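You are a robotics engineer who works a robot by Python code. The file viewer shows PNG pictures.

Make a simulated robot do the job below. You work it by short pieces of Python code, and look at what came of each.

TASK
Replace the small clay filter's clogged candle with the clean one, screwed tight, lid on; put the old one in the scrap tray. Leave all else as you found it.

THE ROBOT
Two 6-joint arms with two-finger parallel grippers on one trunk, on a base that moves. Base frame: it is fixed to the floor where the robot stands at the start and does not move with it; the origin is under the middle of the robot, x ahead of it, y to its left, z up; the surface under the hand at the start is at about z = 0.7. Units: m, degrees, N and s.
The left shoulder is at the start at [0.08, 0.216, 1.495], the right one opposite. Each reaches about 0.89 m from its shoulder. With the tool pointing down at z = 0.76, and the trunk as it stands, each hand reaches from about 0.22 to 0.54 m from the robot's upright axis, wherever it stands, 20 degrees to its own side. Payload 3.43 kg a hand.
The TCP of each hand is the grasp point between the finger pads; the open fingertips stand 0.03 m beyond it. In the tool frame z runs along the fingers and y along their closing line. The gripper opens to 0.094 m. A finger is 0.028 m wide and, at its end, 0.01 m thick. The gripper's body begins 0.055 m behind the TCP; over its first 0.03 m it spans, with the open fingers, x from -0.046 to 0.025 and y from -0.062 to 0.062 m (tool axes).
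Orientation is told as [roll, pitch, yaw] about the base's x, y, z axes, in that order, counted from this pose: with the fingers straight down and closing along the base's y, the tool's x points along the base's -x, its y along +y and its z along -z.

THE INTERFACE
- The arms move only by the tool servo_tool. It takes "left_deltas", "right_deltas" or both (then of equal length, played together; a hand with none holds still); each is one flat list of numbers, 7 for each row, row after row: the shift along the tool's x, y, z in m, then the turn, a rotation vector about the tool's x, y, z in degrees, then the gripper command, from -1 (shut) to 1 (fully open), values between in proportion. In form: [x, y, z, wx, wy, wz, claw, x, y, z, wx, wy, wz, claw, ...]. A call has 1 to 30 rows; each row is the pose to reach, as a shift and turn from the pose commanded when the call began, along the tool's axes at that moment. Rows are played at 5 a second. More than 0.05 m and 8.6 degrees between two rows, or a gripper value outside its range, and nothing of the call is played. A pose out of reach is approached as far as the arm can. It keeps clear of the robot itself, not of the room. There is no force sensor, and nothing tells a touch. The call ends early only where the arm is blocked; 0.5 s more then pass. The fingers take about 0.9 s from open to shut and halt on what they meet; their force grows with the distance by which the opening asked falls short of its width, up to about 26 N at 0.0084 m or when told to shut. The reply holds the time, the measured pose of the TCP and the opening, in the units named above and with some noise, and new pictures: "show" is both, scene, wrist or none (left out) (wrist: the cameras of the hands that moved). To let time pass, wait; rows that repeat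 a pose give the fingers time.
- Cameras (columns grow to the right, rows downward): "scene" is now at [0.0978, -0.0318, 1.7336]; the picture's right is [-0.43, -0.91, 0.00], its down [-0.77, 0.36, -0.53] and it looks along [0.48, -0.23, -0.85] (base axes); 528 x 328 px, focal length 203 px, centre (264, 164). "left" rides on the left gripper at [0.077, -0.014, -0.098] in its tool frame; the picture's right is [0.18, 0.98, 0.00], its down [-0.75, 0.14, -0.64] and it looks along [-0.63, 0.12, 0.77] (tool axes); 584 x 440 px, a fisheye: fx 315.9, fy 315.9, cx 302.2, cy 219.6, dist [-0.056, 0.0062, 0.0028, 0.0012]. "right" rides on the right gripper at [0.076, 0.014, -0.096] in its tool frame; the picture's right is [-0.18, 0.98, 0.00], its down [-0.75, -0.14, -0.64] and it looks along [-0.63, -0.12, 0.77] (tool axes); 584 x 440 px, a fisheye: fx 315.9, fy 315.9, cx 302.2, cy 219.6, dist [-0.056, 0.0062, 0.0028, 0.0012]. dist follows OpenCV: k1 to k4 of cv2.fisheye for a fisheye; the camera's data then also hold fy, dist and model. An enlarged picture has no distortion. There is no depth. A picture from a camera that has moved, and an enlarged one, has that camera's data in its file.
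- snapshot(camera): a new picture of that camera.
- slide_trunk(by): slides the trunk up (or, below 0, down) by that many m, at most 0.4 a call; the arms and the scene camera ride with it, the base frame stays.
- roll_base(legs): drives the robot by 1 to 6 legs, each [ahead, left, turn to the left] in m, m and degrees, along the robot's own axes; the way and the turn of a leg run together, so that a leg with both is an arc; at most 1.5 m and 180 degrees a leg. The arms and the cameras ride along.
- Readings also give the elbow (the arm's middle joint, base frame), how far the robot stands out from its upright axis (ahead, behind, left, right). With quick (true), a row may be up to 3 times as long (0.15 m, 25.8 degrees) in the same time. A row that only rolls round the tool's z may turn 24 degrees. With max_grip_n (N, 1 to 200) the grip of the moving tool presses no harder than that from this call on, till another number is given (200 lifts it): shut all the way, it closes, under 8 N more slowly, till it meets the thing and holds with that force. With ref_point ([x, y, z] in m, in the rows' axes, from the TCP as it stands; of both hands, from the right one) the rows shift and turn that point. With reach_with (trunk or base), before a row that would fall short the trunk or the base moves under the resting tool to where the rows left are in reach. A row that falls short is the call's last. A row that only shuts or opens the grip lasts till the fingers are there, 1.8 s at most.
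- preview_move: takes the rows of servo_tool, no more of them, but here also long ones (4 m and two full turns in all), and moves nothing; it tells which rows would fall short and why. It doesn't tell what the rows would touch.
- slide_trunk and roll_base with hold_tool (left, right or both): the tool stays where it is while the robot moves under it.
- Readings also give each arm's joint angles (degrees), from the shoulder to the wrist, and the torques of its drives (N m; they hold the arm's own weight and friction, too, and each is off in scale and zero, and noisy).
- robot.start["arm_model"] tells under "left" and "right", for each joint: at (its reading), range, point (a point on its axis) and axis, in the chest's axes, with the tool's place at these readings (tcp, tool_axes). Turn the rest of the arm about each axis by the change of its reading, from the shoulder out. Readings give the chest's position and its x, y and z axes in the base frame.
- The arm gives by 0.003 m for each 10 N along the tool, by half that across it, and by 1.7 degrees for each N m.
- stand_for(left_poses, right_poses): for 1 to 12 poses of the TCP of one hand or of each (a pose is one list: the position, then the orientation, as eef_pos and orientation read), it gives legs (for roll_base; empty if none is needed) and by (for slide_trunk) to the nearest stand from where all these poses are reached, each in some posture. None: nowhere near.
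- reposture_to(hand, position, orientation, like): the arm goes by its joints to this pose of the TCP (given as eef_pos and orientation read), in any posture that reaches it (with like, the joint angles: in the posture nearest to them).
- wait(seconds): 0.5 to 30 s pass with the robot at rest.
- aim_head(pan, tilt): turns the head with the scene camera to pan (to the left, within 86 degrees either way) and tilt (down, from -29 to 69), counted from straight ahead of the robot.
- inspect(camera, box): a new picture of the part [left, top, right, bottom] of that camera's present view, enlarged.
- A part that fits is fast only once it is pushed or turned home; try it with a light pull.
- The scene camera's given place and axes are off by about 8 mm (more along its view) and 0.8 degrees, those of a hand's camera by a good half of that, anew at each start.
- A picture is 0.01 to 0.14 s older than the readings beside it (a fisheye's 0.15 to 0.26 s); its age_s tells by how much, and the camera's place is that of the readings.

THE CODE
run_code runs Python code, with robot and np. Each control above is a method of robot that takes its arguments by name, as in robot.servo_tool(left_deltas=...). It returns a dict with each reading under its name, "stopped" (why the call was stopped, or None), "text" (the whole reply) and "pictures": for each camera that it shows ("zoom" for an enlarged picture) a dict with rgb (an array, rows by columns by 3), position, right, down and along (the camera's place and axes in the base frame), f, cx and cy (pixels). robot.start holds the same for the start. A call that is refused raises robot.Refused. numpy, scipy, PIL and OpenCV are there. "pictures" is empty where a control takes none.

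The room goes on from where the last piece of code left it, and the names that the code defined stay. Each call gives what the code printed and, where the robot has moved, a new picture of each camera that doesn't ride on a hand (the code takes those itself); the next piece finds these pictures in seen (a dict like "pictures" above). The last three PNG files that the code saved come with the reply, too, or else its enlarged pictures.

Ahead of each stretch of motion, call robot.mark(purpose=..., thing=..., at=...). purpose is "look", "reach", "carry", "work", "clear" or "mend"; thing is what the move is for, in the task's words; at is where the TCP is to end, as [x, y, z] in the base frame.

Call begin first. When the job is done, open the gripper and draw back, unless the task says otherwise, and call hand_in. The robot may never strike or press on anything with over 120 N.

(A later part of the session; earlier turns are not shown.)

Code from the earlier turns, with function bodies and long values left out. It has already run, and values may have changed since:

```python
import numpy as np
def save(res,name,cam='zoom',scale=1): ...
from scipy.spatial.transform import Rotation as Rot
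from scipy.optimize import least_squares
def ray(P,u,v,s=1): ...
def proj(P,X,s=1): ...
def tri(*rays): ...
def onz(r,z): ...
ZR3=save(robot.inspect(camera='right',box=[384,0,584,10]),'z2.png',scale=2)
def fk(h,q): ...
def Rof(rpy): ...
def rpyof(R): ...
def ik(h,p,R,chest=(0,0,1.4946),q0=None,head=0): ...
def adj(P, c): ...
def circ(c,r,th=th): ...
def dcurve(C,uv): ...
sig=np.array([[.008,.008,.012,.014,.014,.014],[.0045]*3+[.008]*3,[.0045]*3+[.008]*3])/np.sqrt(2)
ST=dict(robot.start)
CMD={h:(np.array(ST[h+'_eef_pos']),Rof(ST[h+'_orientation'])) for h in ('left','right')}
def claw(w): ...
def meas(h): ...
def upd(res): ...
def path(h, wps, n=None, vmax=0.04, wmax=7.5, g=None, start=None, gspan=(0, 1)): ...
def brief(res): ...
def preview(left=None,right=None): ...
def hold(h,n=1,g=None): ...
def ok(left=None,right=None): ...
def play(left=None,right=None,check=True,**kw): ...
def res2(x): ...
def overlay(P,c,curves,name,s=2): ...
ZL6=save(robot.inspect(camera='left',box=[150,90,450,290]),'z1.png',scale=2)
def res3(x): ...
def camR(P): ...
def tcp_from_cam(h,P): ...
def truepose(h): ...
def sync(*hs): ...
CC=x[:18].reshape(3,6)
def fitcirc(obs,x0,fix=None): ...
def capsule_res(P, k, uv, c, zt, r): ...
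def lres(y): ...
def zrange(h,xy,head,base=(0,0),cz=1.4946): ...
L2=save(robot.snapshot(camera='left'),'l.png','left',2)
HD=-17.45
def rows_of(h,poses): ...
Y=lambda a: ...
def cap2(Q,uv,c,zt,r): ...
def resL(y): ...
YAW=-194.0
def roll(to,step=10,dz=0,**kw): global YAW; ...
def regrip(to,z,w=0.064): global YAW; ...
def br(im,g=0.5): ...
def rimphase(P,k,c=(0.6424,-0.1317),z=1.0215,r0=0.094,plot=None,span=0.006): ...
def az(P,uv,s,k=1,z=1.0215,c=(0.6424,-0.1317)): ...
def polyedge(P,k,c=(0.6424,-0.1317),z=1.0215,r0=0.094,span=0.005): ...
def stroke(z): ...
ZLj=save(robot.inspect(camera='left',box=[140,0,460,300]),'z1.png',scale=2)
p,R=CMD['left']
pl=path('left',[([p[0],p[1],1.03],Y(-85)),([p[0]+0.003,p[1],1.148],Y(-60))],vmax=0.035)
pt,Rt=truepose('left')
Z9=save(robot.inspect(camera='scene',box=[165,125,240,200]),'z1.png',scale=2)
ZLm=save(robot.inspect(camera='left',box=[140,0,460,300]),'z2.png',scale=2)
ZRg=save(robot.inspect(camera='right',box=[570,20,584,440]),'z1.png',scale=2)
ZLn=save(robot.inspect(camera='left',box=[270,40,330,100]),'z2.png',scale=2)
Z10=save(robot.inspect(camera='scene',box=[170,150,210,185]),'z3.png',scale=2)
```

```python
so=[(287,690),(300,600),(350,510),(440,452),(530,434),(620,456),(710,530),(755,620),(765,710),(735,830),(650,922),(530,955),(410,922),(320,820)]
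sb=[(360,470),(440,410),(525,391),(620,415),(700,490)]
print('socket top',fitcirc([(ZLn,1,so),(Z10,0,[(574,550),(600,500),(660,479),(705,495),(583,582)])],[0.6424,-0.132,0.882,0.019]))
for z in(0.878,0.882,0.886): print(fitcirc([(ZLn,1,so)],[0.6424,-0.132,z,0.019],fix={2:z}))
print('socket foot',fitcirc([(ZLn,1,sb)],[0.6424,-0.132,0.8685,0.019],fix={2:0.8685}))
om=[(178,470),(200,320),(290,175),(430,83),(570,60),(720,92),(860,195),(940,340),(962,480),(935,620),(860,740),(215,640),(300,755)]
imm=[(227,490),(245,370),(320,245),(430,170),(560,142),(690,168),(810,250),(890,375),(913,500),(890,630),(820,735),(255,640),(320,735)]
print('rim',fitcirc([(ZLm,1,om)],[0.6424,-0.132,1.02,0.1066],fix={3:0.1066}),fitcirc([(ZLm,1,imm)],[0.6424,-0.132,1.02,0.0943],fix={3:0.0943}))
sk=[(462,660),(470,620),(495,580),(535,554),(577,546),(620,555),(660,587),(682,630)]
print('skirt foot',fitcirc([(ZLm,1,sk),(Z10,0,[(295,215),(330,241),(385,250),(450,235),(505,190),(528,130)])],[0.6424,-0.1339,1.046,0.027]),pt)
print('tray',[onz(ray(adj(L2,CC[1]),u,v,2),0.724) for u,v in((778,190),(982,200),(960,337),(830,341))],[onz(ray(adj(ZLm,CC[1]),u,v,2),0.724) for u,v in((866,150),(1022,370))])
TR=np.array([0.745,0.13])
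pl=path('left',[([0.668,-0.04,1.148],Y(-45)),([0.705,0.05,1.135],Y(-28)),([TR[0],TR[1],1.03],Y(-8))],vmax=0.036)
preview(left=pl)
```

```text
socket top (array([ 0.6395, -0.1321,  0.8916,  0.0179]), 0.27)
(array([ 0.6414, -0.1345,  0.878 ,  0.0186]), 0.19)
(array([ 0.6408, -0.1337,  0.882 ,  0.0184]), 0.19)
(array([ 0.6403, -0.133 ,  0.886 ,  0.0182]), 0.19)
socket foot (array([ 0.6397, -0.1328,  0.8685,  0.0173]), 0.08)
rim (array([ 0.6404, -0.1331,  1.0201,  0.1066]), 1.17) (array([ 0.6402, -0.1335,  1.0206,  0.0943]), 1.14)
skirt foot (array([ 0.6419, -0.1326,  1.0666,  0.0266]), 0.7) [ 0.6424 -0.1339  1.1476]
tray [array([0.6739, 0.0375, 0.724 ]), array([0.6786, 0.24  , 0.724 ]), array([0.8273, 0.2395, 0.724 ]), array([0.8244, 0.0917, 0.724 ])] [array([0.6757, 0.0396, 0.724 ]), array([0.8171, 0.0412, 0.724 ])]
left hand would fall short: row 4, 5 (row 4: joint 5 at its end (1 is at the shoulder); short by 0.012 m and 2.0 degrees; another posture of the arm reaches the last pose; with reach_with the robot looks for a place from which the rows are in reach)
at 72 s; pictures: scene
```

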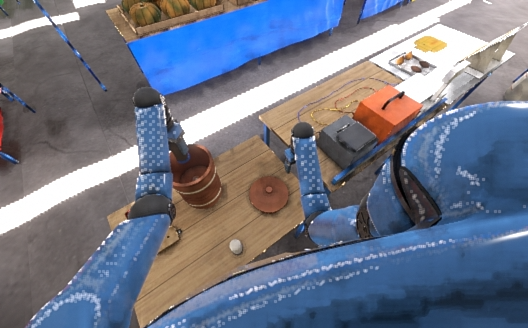

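```python
PC=np.array([0.6405,-0.1328])
ri10=[(210,603),(300,624),(390,630),(500,618),(600,586),(720,513),(820,410),(875,305),(897,200),(885,100),(840,20)]
ro10=[(520,657-2),(660,600),(800,497),(900,365),(945,230),(940,110),(890,20)]
ro9=[(400,168),(450,164),(520,180),(590,235),(617,310),(595,390),(530,468),(440,523),(340,537),(275,528)]
ri9=[(400,186),(450,183),(520,200),(572,248),(590,315),(570,385),(510,455),(430,500),(340,511),(275,502)]
fl10=[(330,610),(345,545),(400,455),(480,375),(580,318),(700,292),(800,302),(865,322)]
def f(c):
    o=[c/sig[0]*0.7]
    for P,uv,z,r_ in((Z10,ri10,1.021,0.0943),(Z10,ro10,1.021,0.1066),(Z9,ro9,1.021,0.1066),(Z9,ri9,1.021,0.0943),(Z10,fl10,0.869,0.086)):
        o.append(dcurve(proj(adj(P,c),circ([*PC,z],r_),2),np.array(uv,float))/3)
    return np.concatenate(o)
ss=least_squares(f,CC[0],x_scale=0.01);print(ss.x[:3],np.degrees(ss.x[3:]),np.sqrt(np.mean(ss.fun**2)))
CS=ss.x;CC=np.vstack([CC[:3],CS])
print('socket top',fitcirc([(Z10,3,[(574,550),(600,500),(660,479),(705,495),(583,582)])],[*PC,0.882,0.018],fix={0:PC[0],1:PC[1]}))
print('skirt bottom',fitcirc([(Z10,3,[(295,215),(330,241),(385,250),(450,235),(505,190),(528,130)])],[0.6424,-0.1339,1.05,0.027],fix={0:0.6424,1:-0.1339}))
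print('skirt top (inner edge)',fitcirc([(Z10,3,[(290,190),(330,208),(380,209),(440,192),(490,148),(503,100)])],[0.6424,-0.1339,1.05,0.025],fix={0:0.6424,1:-0.1339}))
print('new foot bottom',fitcirc([(ZR3,2,[(470,340),(480,390),(505,404),(485,275),(520,215)])],[0.3058,-0.0851,0.692,0.027],fix={0:0.3058,1:-0.0851}))
print('new foot top',fitcirc([(ZR3,2,[(502,325),(510,365),(540,381),(520,250),(560,185)])],[0.3058,-0.0851,0.70,0.025],fix={0:0.3058,1:-0.0851}))
ZRh=save(robot.inspect(camera='right',box=[470,0,584,30]),'z1.png',scale=2)
overlay(Z10,CS,[circ([*PC,1.021],0.0943),circ([*PC,0.869],0.086),circ([*PC,0.882],0.018),circ([0.6424,-0.1339,1.046],0.027)],'z2.png')
```

```text
[0.0091 0.0082 0.0029] [ 0.8996 -0.6337  0.8237] 1.0665868152858942
socket top (array([ 0.6405, -0.1328,  0.8876,  0.0182]), 0.1)
skirt bottom (array([ 0.6424, -0.1339,  1.0602,  0.0266]), 0.35)
skirt top (inner edge) (array([ 0.6424, -0.1339,  1.0719,  0.025 ]), 0.31)
new foot bottom (array([ 0.3058, -0.0851,  0.7037,  0.026 ]), 0.74)
new foot top (array([ 0.3058, -0.0851,  0.7167,  0.0247]), 0.85)
at 72 s; pictures: z1.png, z2.png
```

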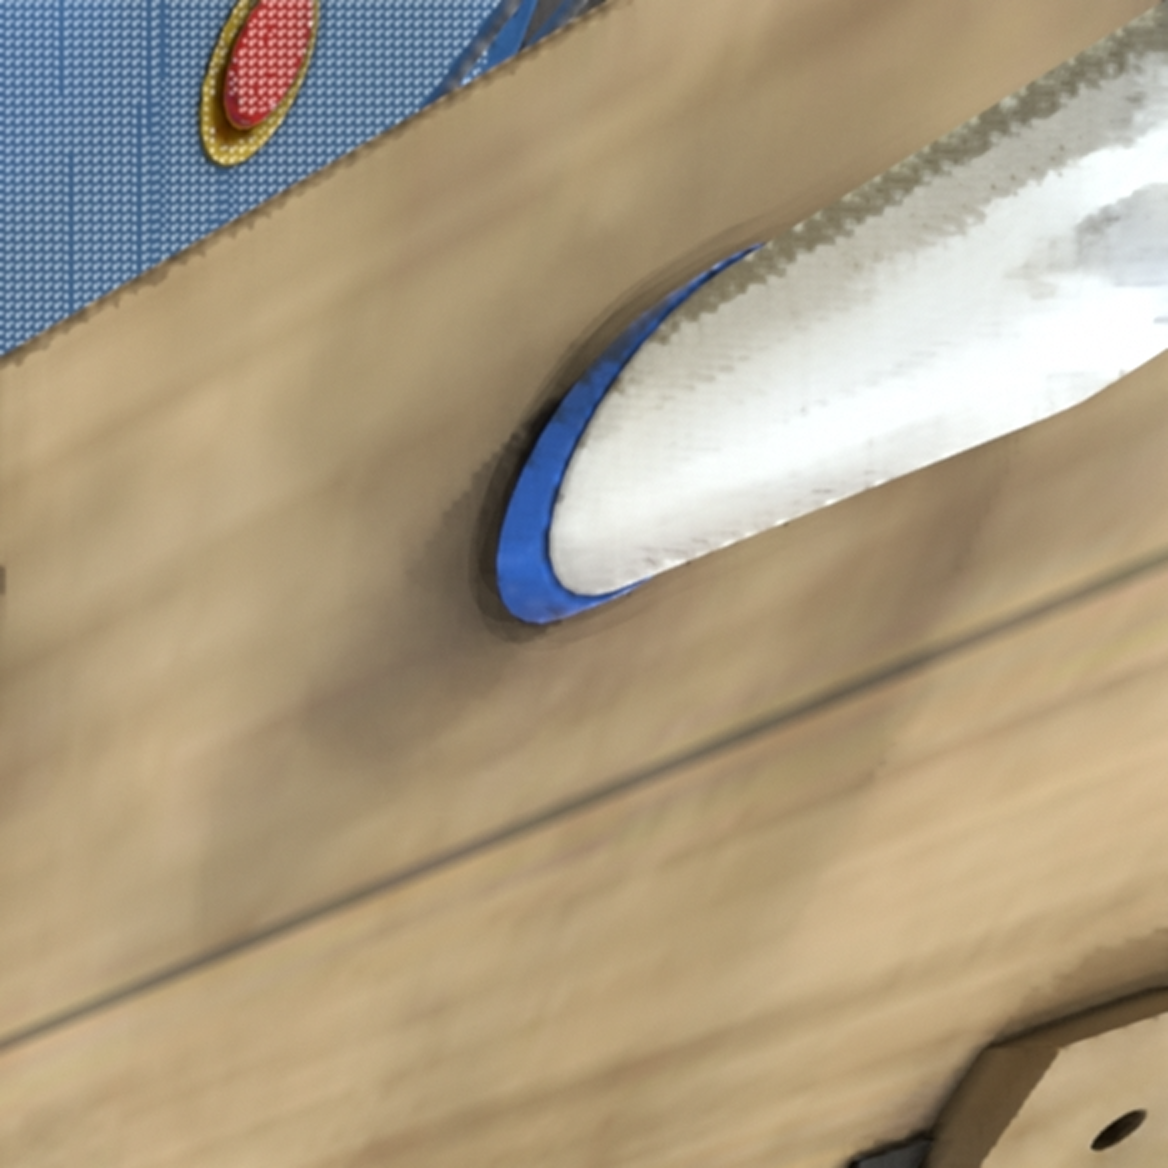

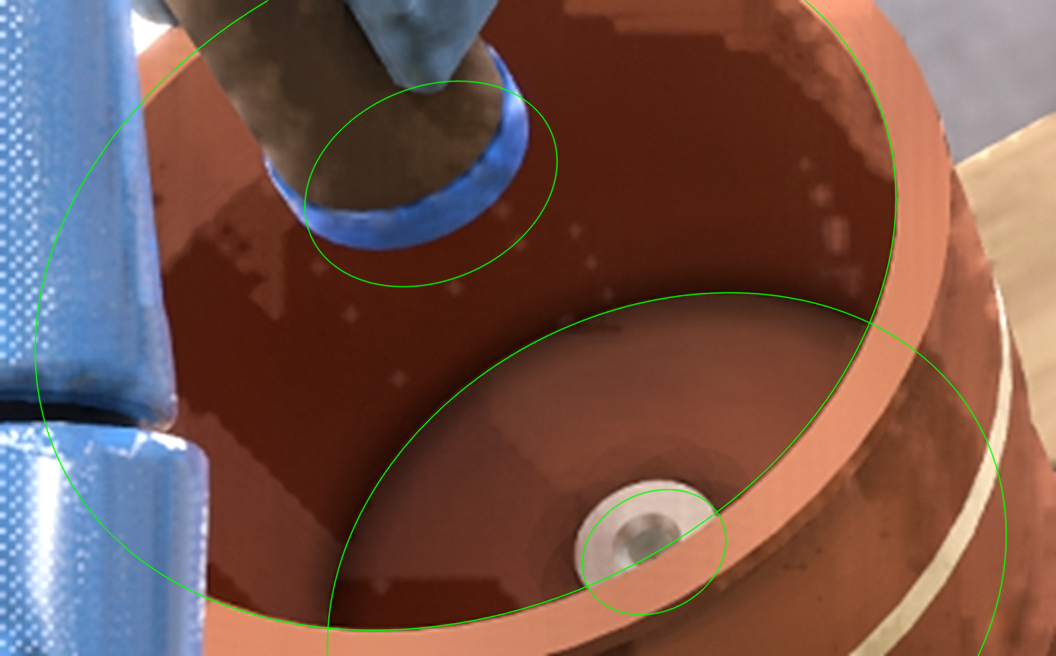

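```python
CH=np.array([0.001,0.0005,1.4943])
def Rtray(b=-45,a=28): return Rot.from_euler('z',b,degrees=True).as_matrix()@Rot.from_euler('y',-(90-a),degrees=True).as_matrix()@Y(180)
def iktrack(h,rows,q0,chest=CH):
    out=[];q=np.array(q0,float)
    for p,R,g in rows:
        q,e=ik(h,p,R,chest=chest,q0=q,head=HD);out.append((p.round(3).tolist(),q.tolist(),e))
    return out
for sgn in(1,-1):
    print(ik('left',[0.7355,0.153,0.757+0.21],Rtray(),chest=CH,head=HD,q0=[30,30,0,30,60*sgn,-50,100*sgn]),ik('left',[0.7355,0.153,0.757+0.21],Rtray(),chest=CH,head=HD,q0=[30,30,0,30,60*sgn,-50,-100*sgn]))
```

```text
(array([ 29.4,  23.2,   0. ,  52.7,  65.4, -54.5,  92.4]), 0.0) (array([  29.4,   23.2,    0. ,   52.7, -114.6,   54.5,  -87.6]), 0.0)
(array([  29.4,   23.2,    0. ,   52.7, -114.6,   54.5,  -87.6]), 0.0) (array([ 29.4,  23.2,   0. ,  52.7,  65.4, -54.5,  92.4]), 0.0)
at 72 s; pictures: none, as the robot has not moved
```

```python
qa=np.array(ST['left_joint angles']);qb=np.array([29.4,23.2,0,52.7,65.4,-54.5,92.4])
Rc=Rot.from_euler('z',HD,degrees=True).as_matrix()
def Rq(t): return Rot.from_matrix(Rc@fk('left',qa+(qb-qa)*t)[1]).as_matrix()
wp=[([0.69,-0.04,1.148],Rq(0.28)),([0.725,0.06,1.12],Rq(0.6)),([0.7355,0.153,1.0],Rtray())]
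pl=path('left',wp,wmax=8.3)
print(len(pl))
for r_ in iktrack('left',pl,qa)[::3]: print(r_)
print([ (round(float(np.hypot(*((p+R@[0,0,0.1025])[:2]-PC))),3),round(float((p+R@[0,0,0.1025])[2]),3)) for p,R,g in pl[::2]])
robot.mark(purpose='carry',thing="the clogged candle",at=[0.7355,0.153,0.757])
res=play(left=pl)
Ltr=save(robot.snapshot(camera='left'),'z1.png','left',2)
print(tcp_from_cam('left',Ltr)[0])
```

```text
30
([0.646, -0.131, 1.148], [-14.3, 45.7, 0.0, 66.3, 0.3, -112.0, -27.5], 0.0)
([0.657, -0.11, 1.148], [-10.6, 45.0, 0.0, 67.6, 4.8, -111.9, -20.3], 0.0)
([0.678, -0.067, 1.148], [-2.9, 43.2, 0.0, 70.2, 14.0, -110.3, -4.7], 0.0)
([0.697, -0.022, 1.147], [4.8, 41.0, 0.0, 72.0, 23.6, -107.3, 13.2], 0.0)
([0.713, 0.019, 1.137], [11.9, 38.9, 0.0, 71.3, 32.4, -102.3, 30.3], 0.0)
([0.724, 0.056, 1.122], [17.6, 35.3, 0.0, 72.0, 39.1, -95.5, 47.4], 0.0)
([0.729, 0.087, 1.101], [22.7, 31.5, 0.0, 71.1, 46.6, -88.0, 63.1], 0.0)
([0.733, 0.115, 1.07], [26.5, 27.3, 0.0, 68.8, 52.9, -78.2, 77.4], 0.0)
([0.735, 0.139, 1.032], [28.8, 23.4, 0.0, 65.5, 57.8, -66.9, 90.8], 0.0)
([0.735, 0.151, 1.005], [29.4, 21.4, 0.0, 62.8, 60.5, -59.3, 98.8], 0.0)
[(0.005, 1.046), (0.013, 1.046), (0.031, 1.046), (0.055, 1.048), (0.079, 1.051), (0.101, 1.053), (0.124, 1.05), (0.147, 1.046), (0.168, 1.041), (0.186, 1.034), (0.207, 1.021), (0.229, 1.003), (0.25, 0.981), (0.265, 0.963), (0.272, 0.953)]
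t 78.3 stopped None
  left [0.735, 0.1523, 1.0013] [-0.3, 62.2, 134.6] w 0.0483 q [29.4, 20.8, 0.0, 62.7, 61.0, -58.0, 100.2] tq [0.74, 16.44, 0.8, 7.42, 1.36, 0.26, 0.05]
  right [0.3344, -0.4727, 0.9995] [0.2, -0.2, -17.2] w 0.0625 q [19.7, 8.6, 0.0, 99.4, 0.2, -108.0, -19.8] tq [-0.1, 11.22, 0.46, 6.45, 0.03, -0.08, 0.09]
  chest [0.0008, 0.001, 1.4943] base [0.0003, 0.0022, -17.6]
[0.7341 0.1536 1.0005]
at 78 s; pictures: scene, z1.png
```

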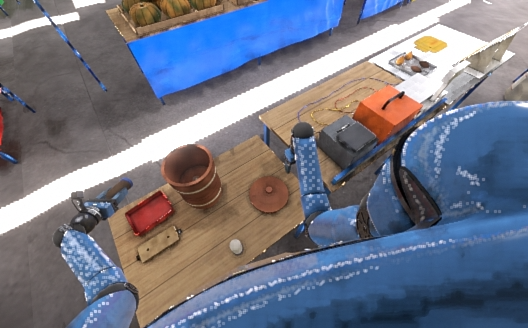

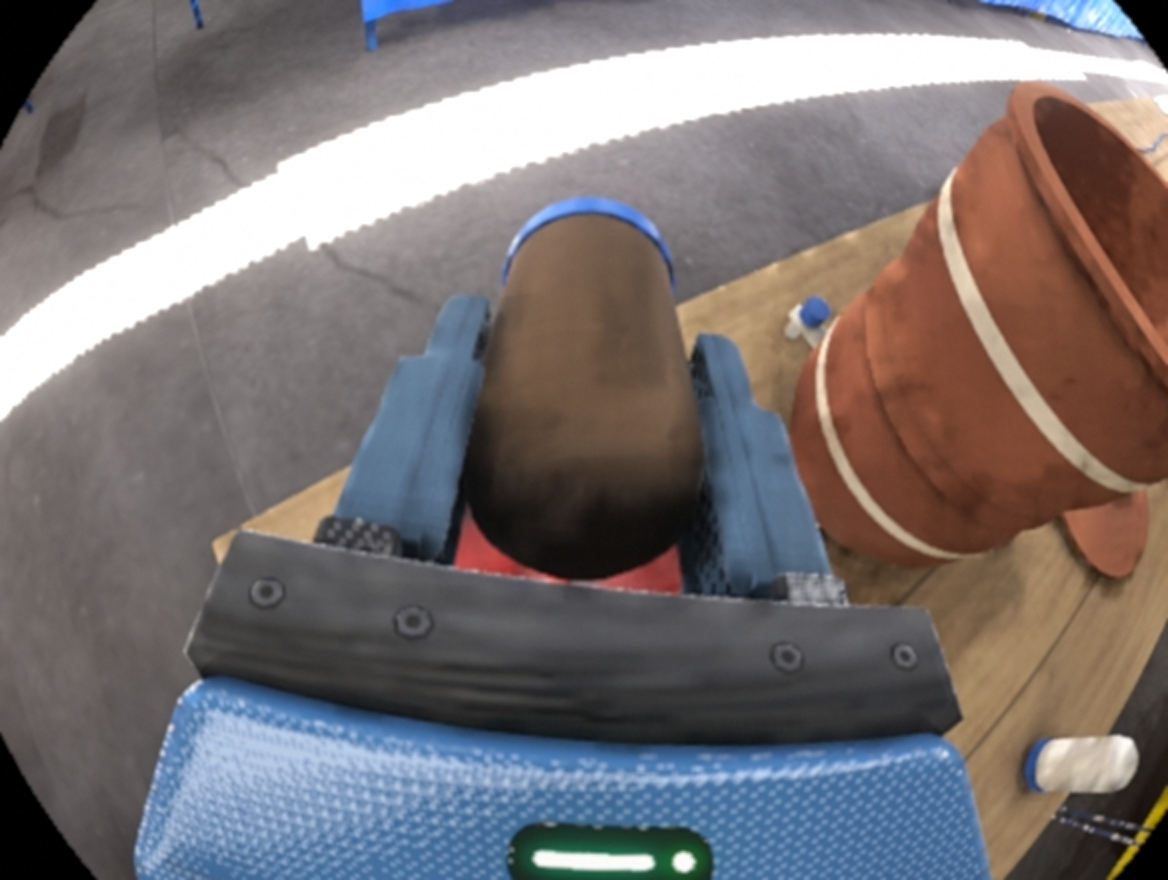

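```python
Z11=save(robot.inspect(camera='scene',box=[85,165,185,245]),'z1.png',scale=2)
ZLo=save(robot.inspect(camera='left',box=[495,350,584,410]),'z2.png',scale=2)
p,R=tcp_from_cam('left',Ltr)
cur=[np.array([[0.676,0.038,0.724],[0.679,0.24,0.724],[0.825,0.24,0.724],[0.822,0.039,0.724],[0.676,0.038,0.724]])]+[np.array([p+R@[0,0,a]]) for a in(0.0875,0.1025)]
overlay(Z11,CS,cur,'z1.png')
```

```text
at 78 s; pictures: z2.png, z1.png
```

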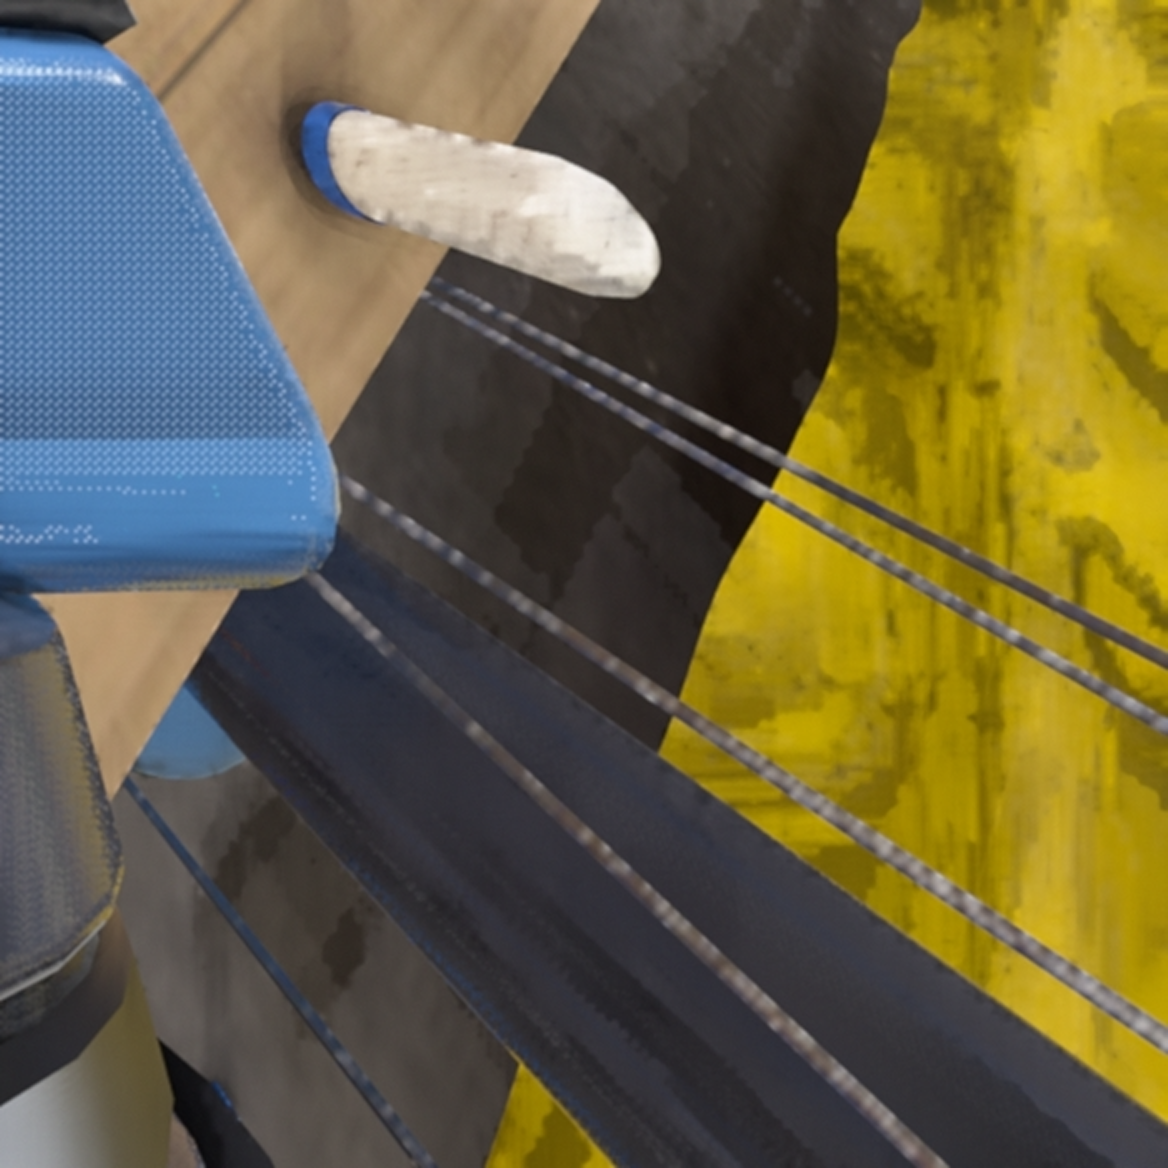

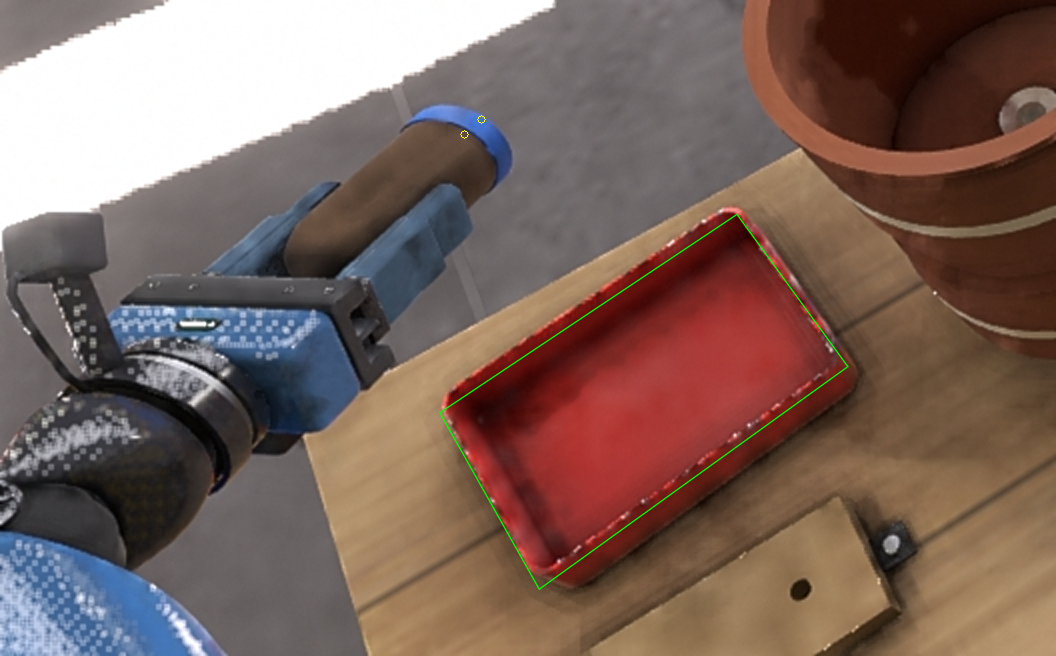

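```python
print(proj(adj(Z11,CS),[[0.578,0.129,0.711]],2))
res=upd(robot.slide_trunk(by=-0.19));brief(res)
for h in CMD: CMD[h]=(CMD[h][0]+[0,0,-0.19],CMD[h][1])
Ltr2=save(robot.snapshot(camera='left'),'z1.png','left',2)
p,R=tcp_from_cam('left',Ltr2);print(p,CMD['left'][0])
Z12=save(robot.inspect(camera='scene',box=[50,130,190,250]),'z2.png',scale=2)
ZLp=save(robot.inspect(camera='left',box=[150,40,450,300]),'z3.png',scale=2)
```

```text
[[801.7895 590.2638]]
t 81.2 stopped None
  left [0.7339, 0.1521, 0.8109] [-0.3, 62.1, 134.5] w 0.0483 q [29.3, 20.8, 0.0, 62.8, 61.0, -58.0, 100.3] tq [2.02, 16.2, 1.12, 7.01, 1.32, 0.17, 0.02]
  right [0.3346, -0.4728, 0.8092] [0.2, -0.2, -17.2] w 0.0625 q [19.7, 8.6, 0.0, 99.3, 0.2, -107.9, -19.8] tq [0.31, 10.93, 0.42, 6.26, -0.03, 0.02, 0.08]
  chest [-0.0003, -0.0014, 1.3051] base [0.0003, 0.0022, -17.6]
[0.7344 0.1521 0.8107] [0.7355 0.153  0.81  ]
at 81 s; pictures: scene, z1.png, z2.png, z3.png
```

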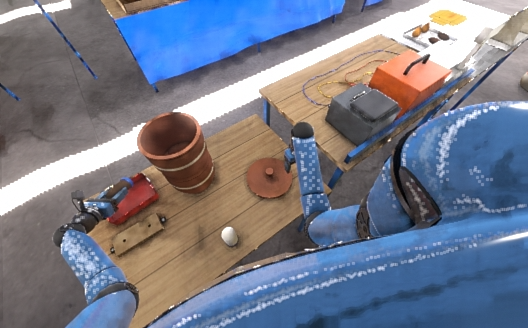

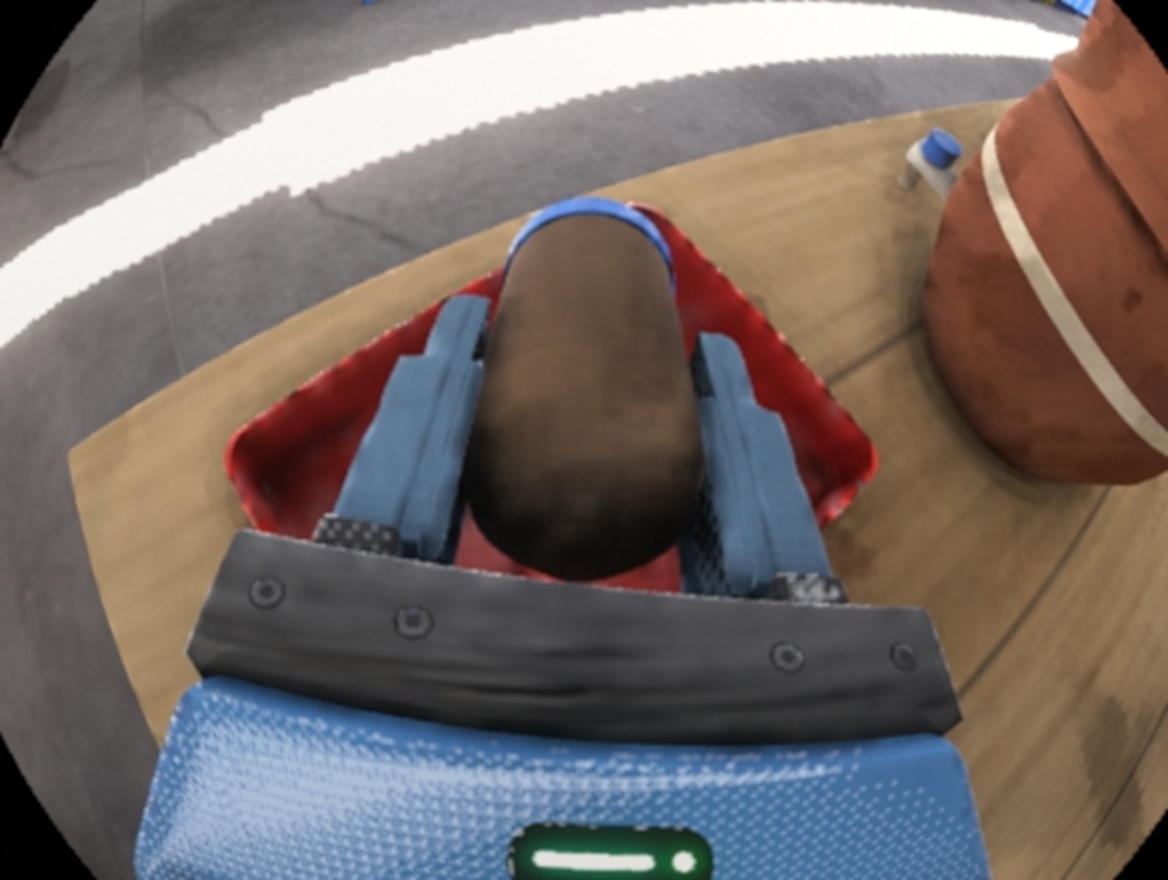

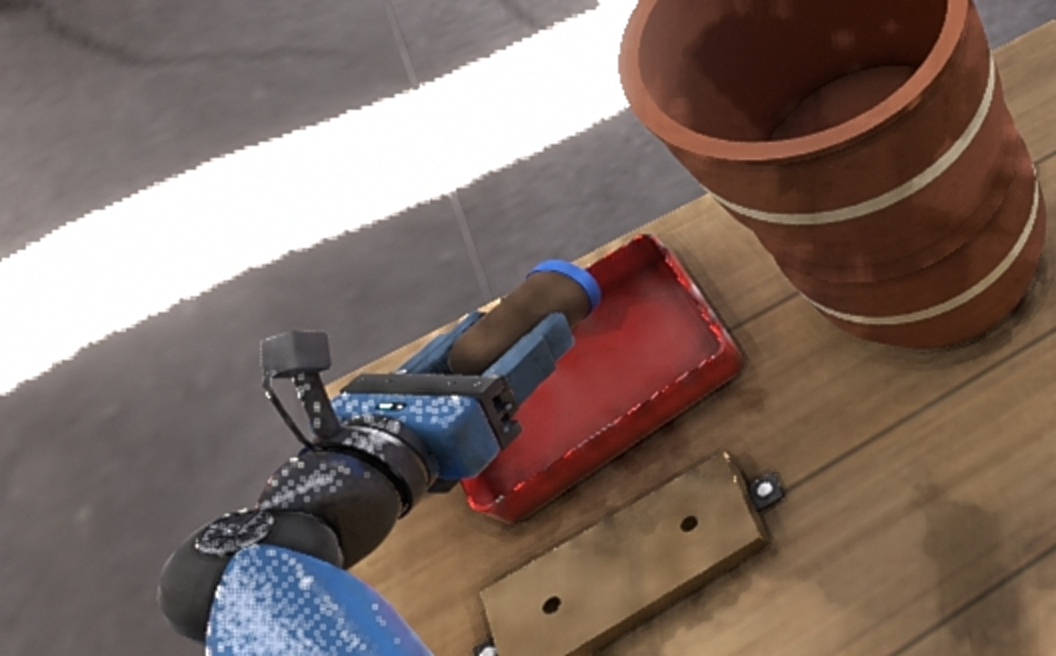

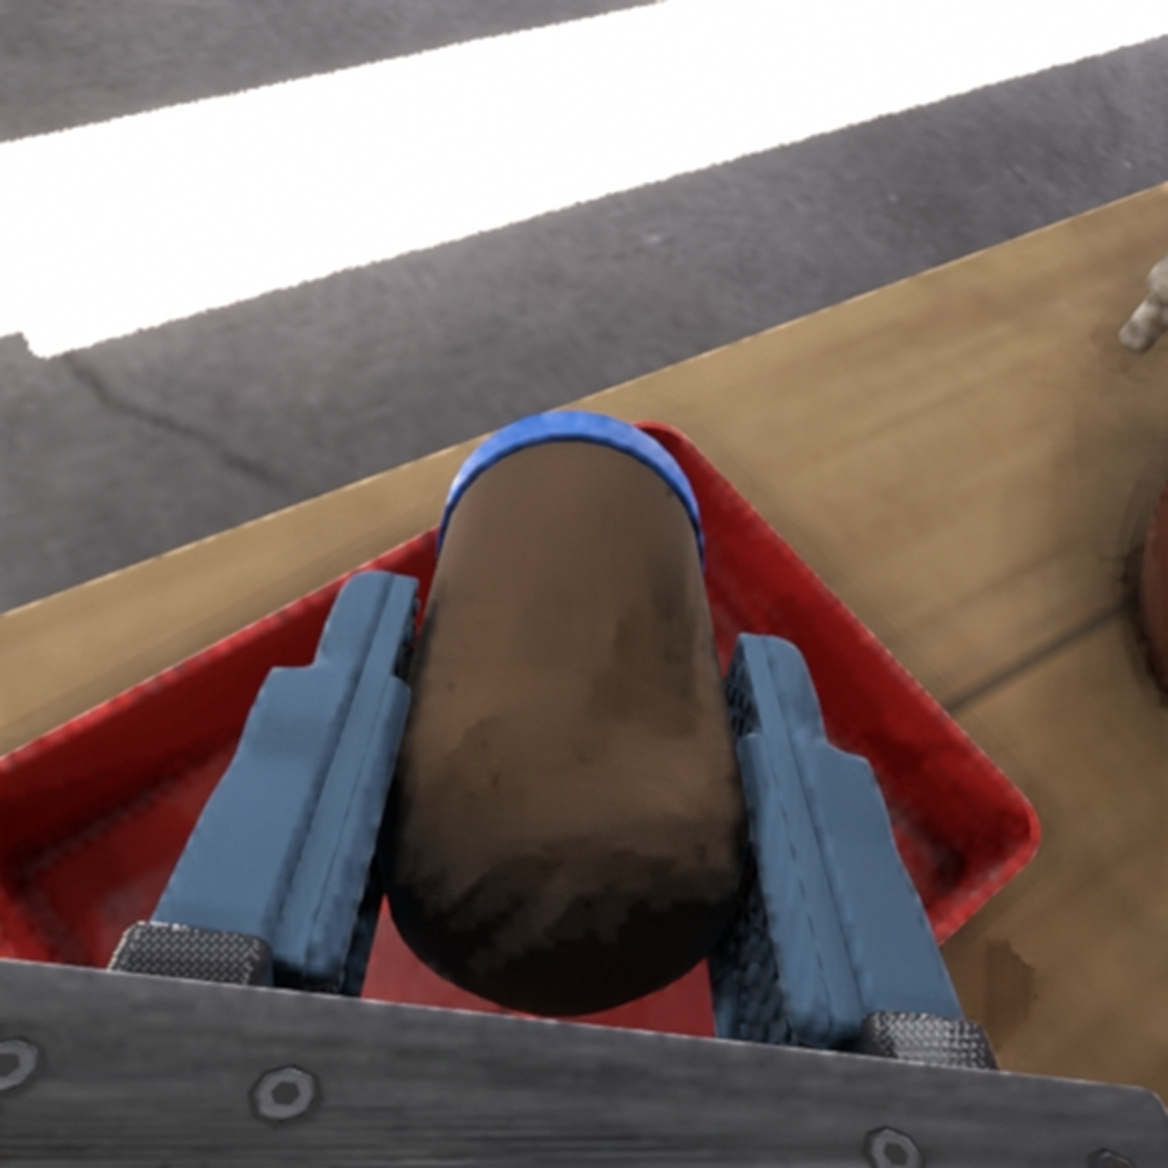

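```python
A=lambda P,k,u,v:ray(adj(P,CC[k]),u,v,2)
print('near right',tri(A(ZLp,1,1034,830),A(Z11,3,849,365),A(ZLm,1,866,148),A(ZL6,1,458,272)))
print('far right',tri(A(ZLp,1,660,428),A(Z11,3,733,210),A(ZLm,1,1022,370),A(ZL6,1,428,552)))
print('far left',tri(A(Ltr2,1,230,458),A(Z11,3,445,402),A(ZL6,1,772,608)))
print('near left',tri(A(Z11,3,548,571),A(ZL6,1,864,365),A(L2,1,981,202)))
```

```text
near right (array([0.6741, 0.0365, 0.7322]), [0.0051, 0.0026, 0.0019, 0.002])
far right (array([0.8134, 0.0379, 0.7414]), [0.0036, 0.0004, 0.0035, 0.0001])
far left (array([0.8165, 0.2275, 0.7406]), [0.0022, 0.0022, 0.0023])
near left (array([0.675 , 0.2271, 0.7415]), [0.0008, 0.0007, 0.0002])
at 81 s; pictures: none, as the robot has not moved
```

```python
RT=Rtray(-55,31)
pl=path('left',[([0.733,0.148,0.785],RT),([0.733,0.148,0.761],RT)],n=6)
robot.mark(purpose='carry',thing="the clogged candle",at=[0.733,0.148,0.761])
res=play(left=pl)
Ltr3=save(robot.snapshot(camera='left'),'z1.png','left',2)
p,R=tcp_from_cam('left',Ltr3);print(p,CMD['left'][0])
Z13=save(robot.inspect(camera='scene',box=[70,160,180,240]),'z2.png',scale=2)
```

```text
t 82.8 stopped None
  left [0.7314, 0.1472, 0.7668] [0.0, 59.8, 125.3] w 0.0483 q [30.1, 30.4, 0.0, 39.7, 65.7, -61.2, 82.7] tq [1.36, 13.69, 0.99, 4.31, -0.37, 0.05, 0.09]
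  right [0.3335, -0.4731, 0.8087] [0.2, -0.3, -17.2] w 0.0625 q [19.7, 8.6, 0.0, 99.3, 0.2, -107.8, -19.8] tq [-0.24, 10.93, 0.36, 6.41, 0.03, -0.03, 0.05]
  chest [-0.0012, -0.0009, 1.3063] base [0.0002, 0.0022, -17.6]
[0.7311 0.1493 0.7662] [0.733 0.148 0.761]
at 83 s; pictures: scene, z1.png, z2.png
```

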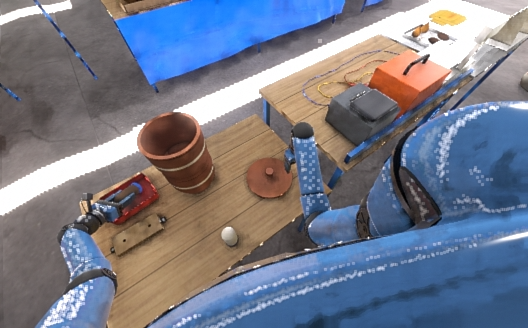

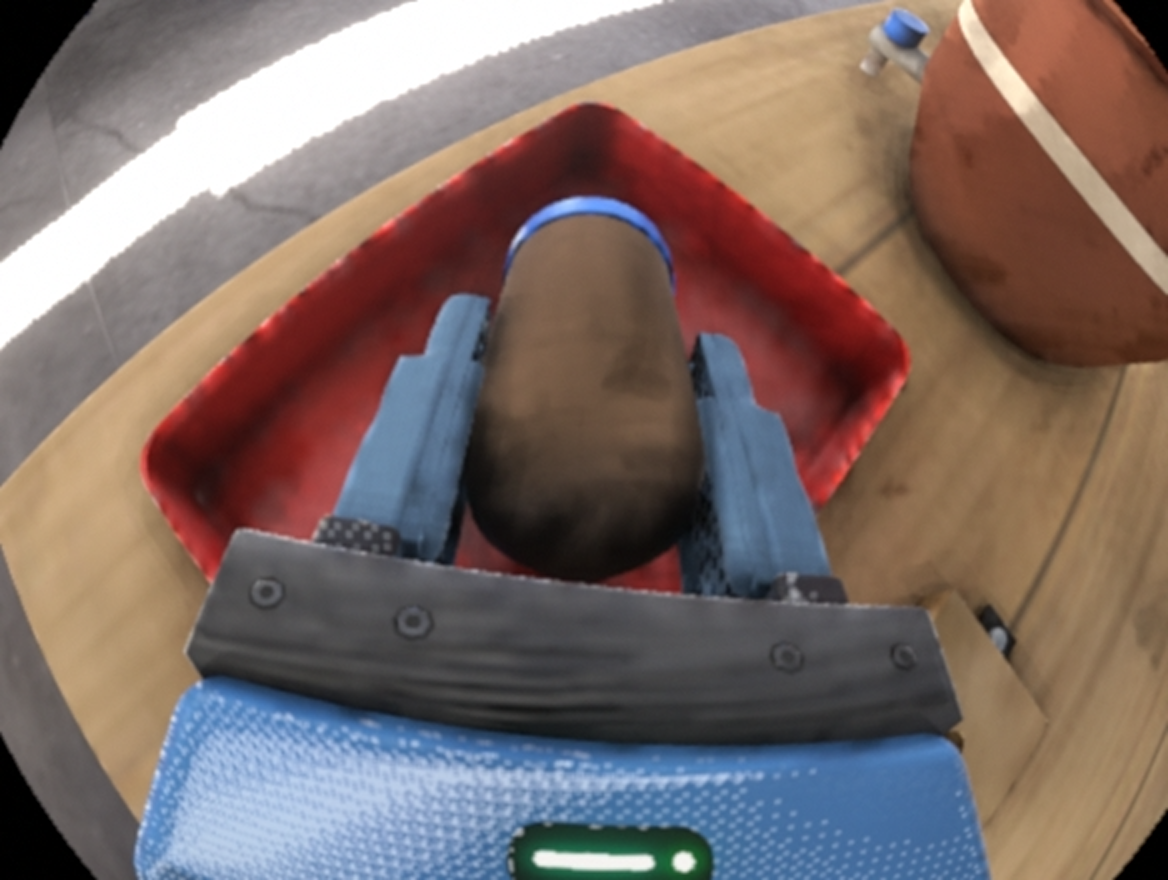

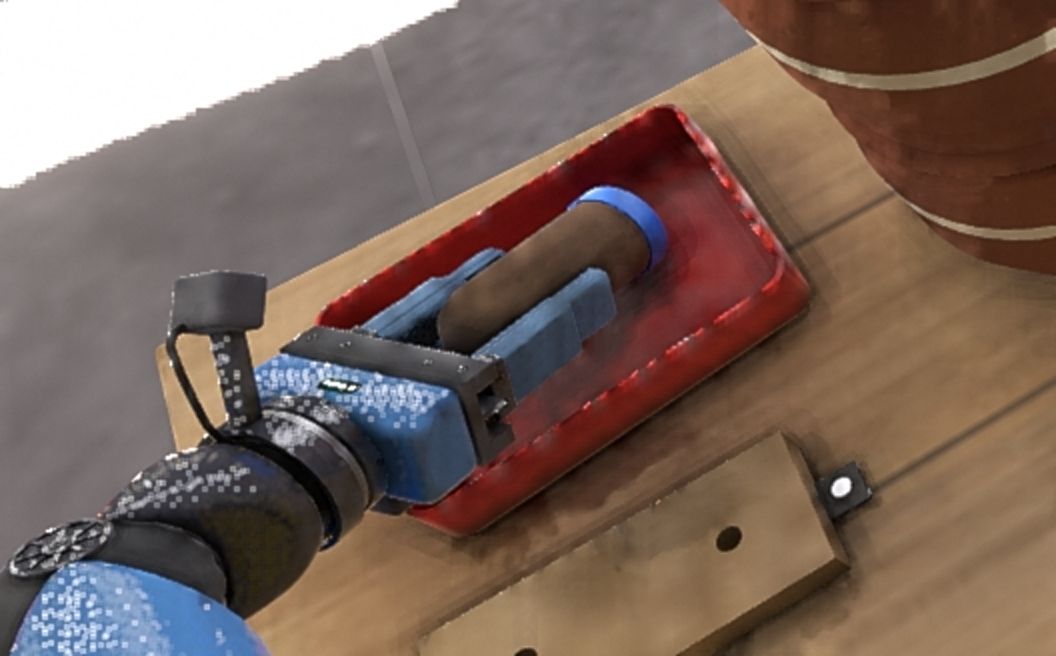

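```python
robot.mark(purpose='clear',thing="the clogged candle",at=[0.733,0.148,0.82])
p0=np.array([0.733,0.148,0.7665])
pl=[(p0,RT,claw(0.043)),(p0,RT,claw(0.047)),(p0,RT,claw(0.051)),(p0,RT,claw(0.056)),(p0,RT,claw(0.062)),(p0,RT,claw(0.066)),(p0,RT,claw(0.066))]
res=play(left=pl)
Ltr4=save(robot.snapshot(camera='left'),'z1.png','left',2)
Z14=save(robot.inspect(camera='scene',box=[70,160,180,240]),'z2.png',scale=2)
```

```text
t 85.0 stopped None
  left [0.7312, 0.1471, 0.7666] [0.0, 58.9, 125.0] w 0.0661 q [30.0, 29.7, 0.0, 41.6, 64.2, -61.6, 84.3] tq [0.62, 16.87, 0.48, 5.75, 0.96, -0.13, 0.07]
  right [0.3351, -0.4728, 0.8106] [0.2, -0.2, -17.2] w 0.0625 q [19.7, 8.6, 0.0, 99.3, 0.2, -107.8, -19.8] tq [-0.14, 11.13, 0.26, 6.47, -0.03, -0.07, 0.1]
  chest [0.0007, -0.0003, 1.3045] base [0.0003, 0.0022, -17.6]
at 85 s; pictures: scene, z1.png, z2.png
```

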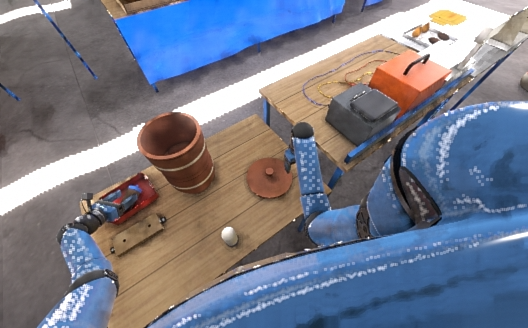

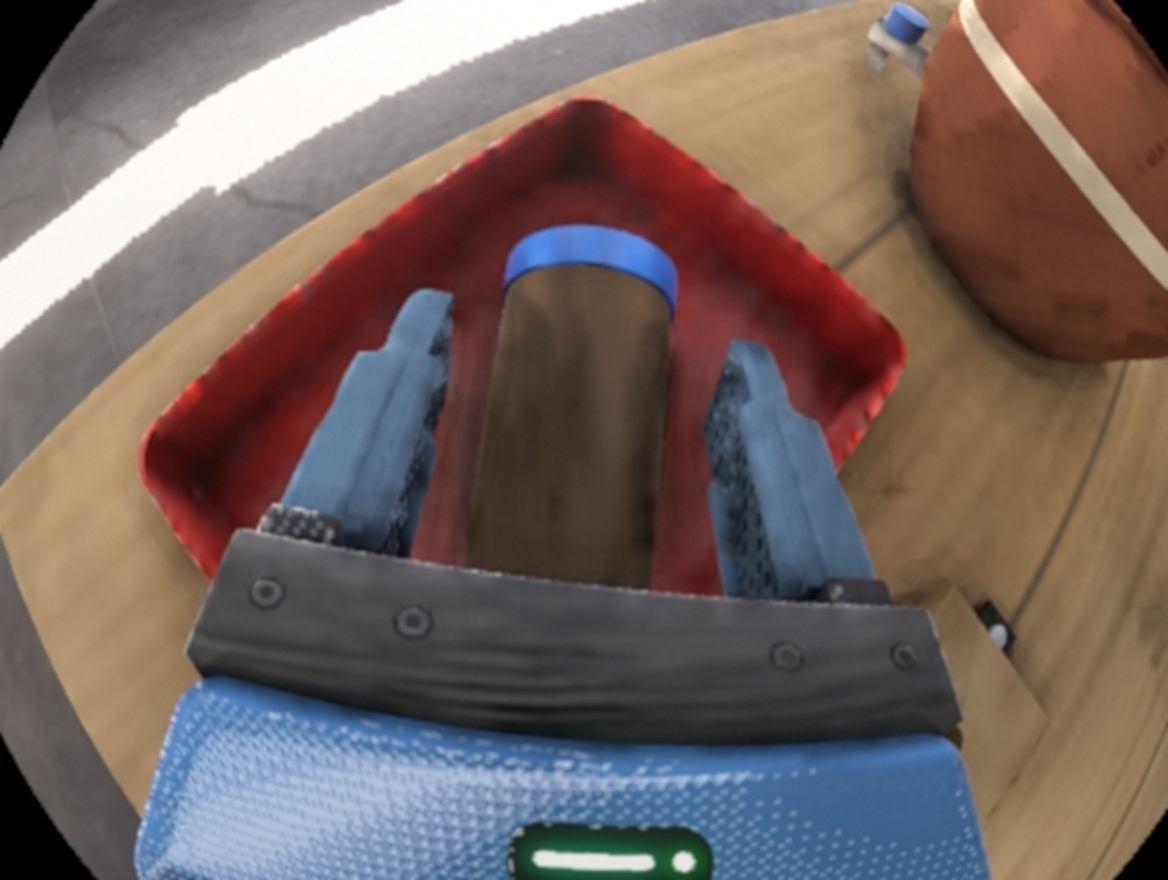

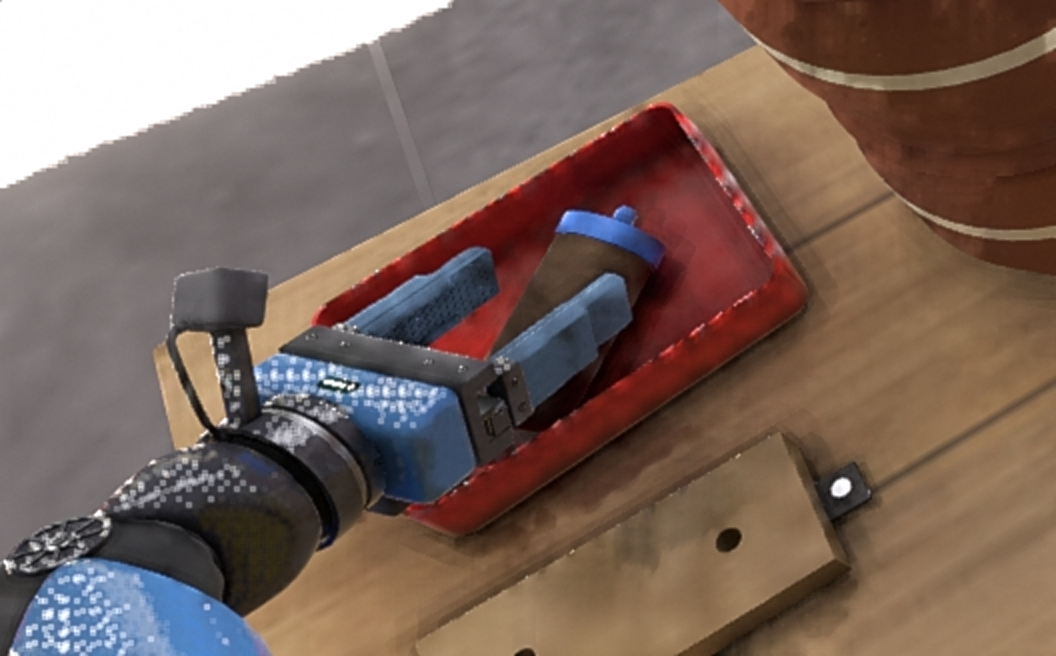

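```python
res=upd(robot.slide_trunk(by=0.19))
for h in CMD: CMD[h]=(CMD[h][0]+[0,0,0.19],CMD[h][1])
print(ST['chest position'],truepose('left')[0],CMD['left'][0])
Z15=save(robot.inspect(camera='scene',box=[100,170,200,260]),'z2.png',scale=2)
NC=np.array([0.3045,-0.085])
qa=np.array(ST['left_joint angles']);qb,e=ik('left',[NC[0],NC[1],0.868],Y(90),chest=CH,head=HD,q0=[-41,0,0,90,0,-90,148]);print(qb,e)
wp=[([0.56,0.15,0.96],Rq(0.33)),([0.40,0.04,0.93],Rq(0.7)),([NC[0],NC[1],0.868],Y(90))]
pl=path('left',wp,g=claw(0.08),vmax=0.042)
print(len(pl))
for r_ in iktrack('left',pl,qa)[::2]: print(r_)
robot.mark(purpose='reach',thing="the clean candle",at=[0.3045,-0.085,0.79])
res=play(left=pl)
ZN1=save(robot.inspect(camera='left',box=[140,0,460,300]),'z1.png',scale=2)
pt,Rt=tcp_from_cam('left',ZN1);print(pt,rpyof(Rt))
```

```text
[0.0009, 0.0002, 1.4942] [0.732  0.1466 0.9558] [0.733  0.148  0.9565]
[-41.2  -6.1   0.   92.4   0.  -86.3 148.7] 0.0
17
([0.727, 0.148, 0.957], [30.2, 28.9, 0.0, 43.6, 62.8, -63.0, 85.5], 0.0)
([0.677, 0.149, 0.959], [31.2, 21.6, 0.0, 58.8, 54.3, -73.7, 92.6], 0.0)
([0.599, 0.15, 0.96], [31.9, 13.7, 0.0, 74.5, 45.2, -89.6, 96.5], 0.0)
([0.527, 0.143, 0.958], [29.9, 5.8, 0.0, 88.1, 36.8, -100.0, 97.6], 0.0)
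([0.46, 0.098, 0.947], [19.1, -3.7, 0.0, 100.0, 27.7, -100.7, 102.9], 0.0)
([0.401, 0.041, 0.93], [1.8, -8.9, 0.0, 104.3, 19.1, -98.6, 113.5], 0.0)
([0.351, -0.014, 0.907], [-18.4, -12.0, 0.0, 104.3, 10.2, -90.9, 129.0], 0.0)
([0.315, -0.066, 0.879], [-36.0, -8.5, 0.0, 96.7, 2.4, -87.1, 144.1], 0.0)
([0.304, -0.085, 0.868], [-41.2, -6.1, 0.0, 92.4, 0.0, -86.3, 148.7], 0.0)
t 91.7 stopped None
  left [0.3024, -0.085, 0.8684] [0.2, 0.0, 90.0] w 0.0796 q [-41.3, -6.3, 0.0, 92.9, 0.1, -86.7, 148.7] tq [1.67, 6.22, 1.25, 7.22, 0.05, 0.07, 0.01]
  right [0.3349, -0.4734, 1.0] [0.2, -0.2, -17.2] w 0.0625 q [19.7, 8.6, 0.0, 99.6, 0.2, -108.1, -19.8] tq [-0.02, 11.4, 0.33, 6.44, 0.01, -0.08, 0.08]
  chest [0.0004, 0.0005, 1.4943] base [0.0003, 0.0022, -17.6]
[ 0.3028 -0.0838  0.8691] [ 0.1748 -0.0318 89.9878]
at 92 s; pictures: scene, z2.png, z1.png
```

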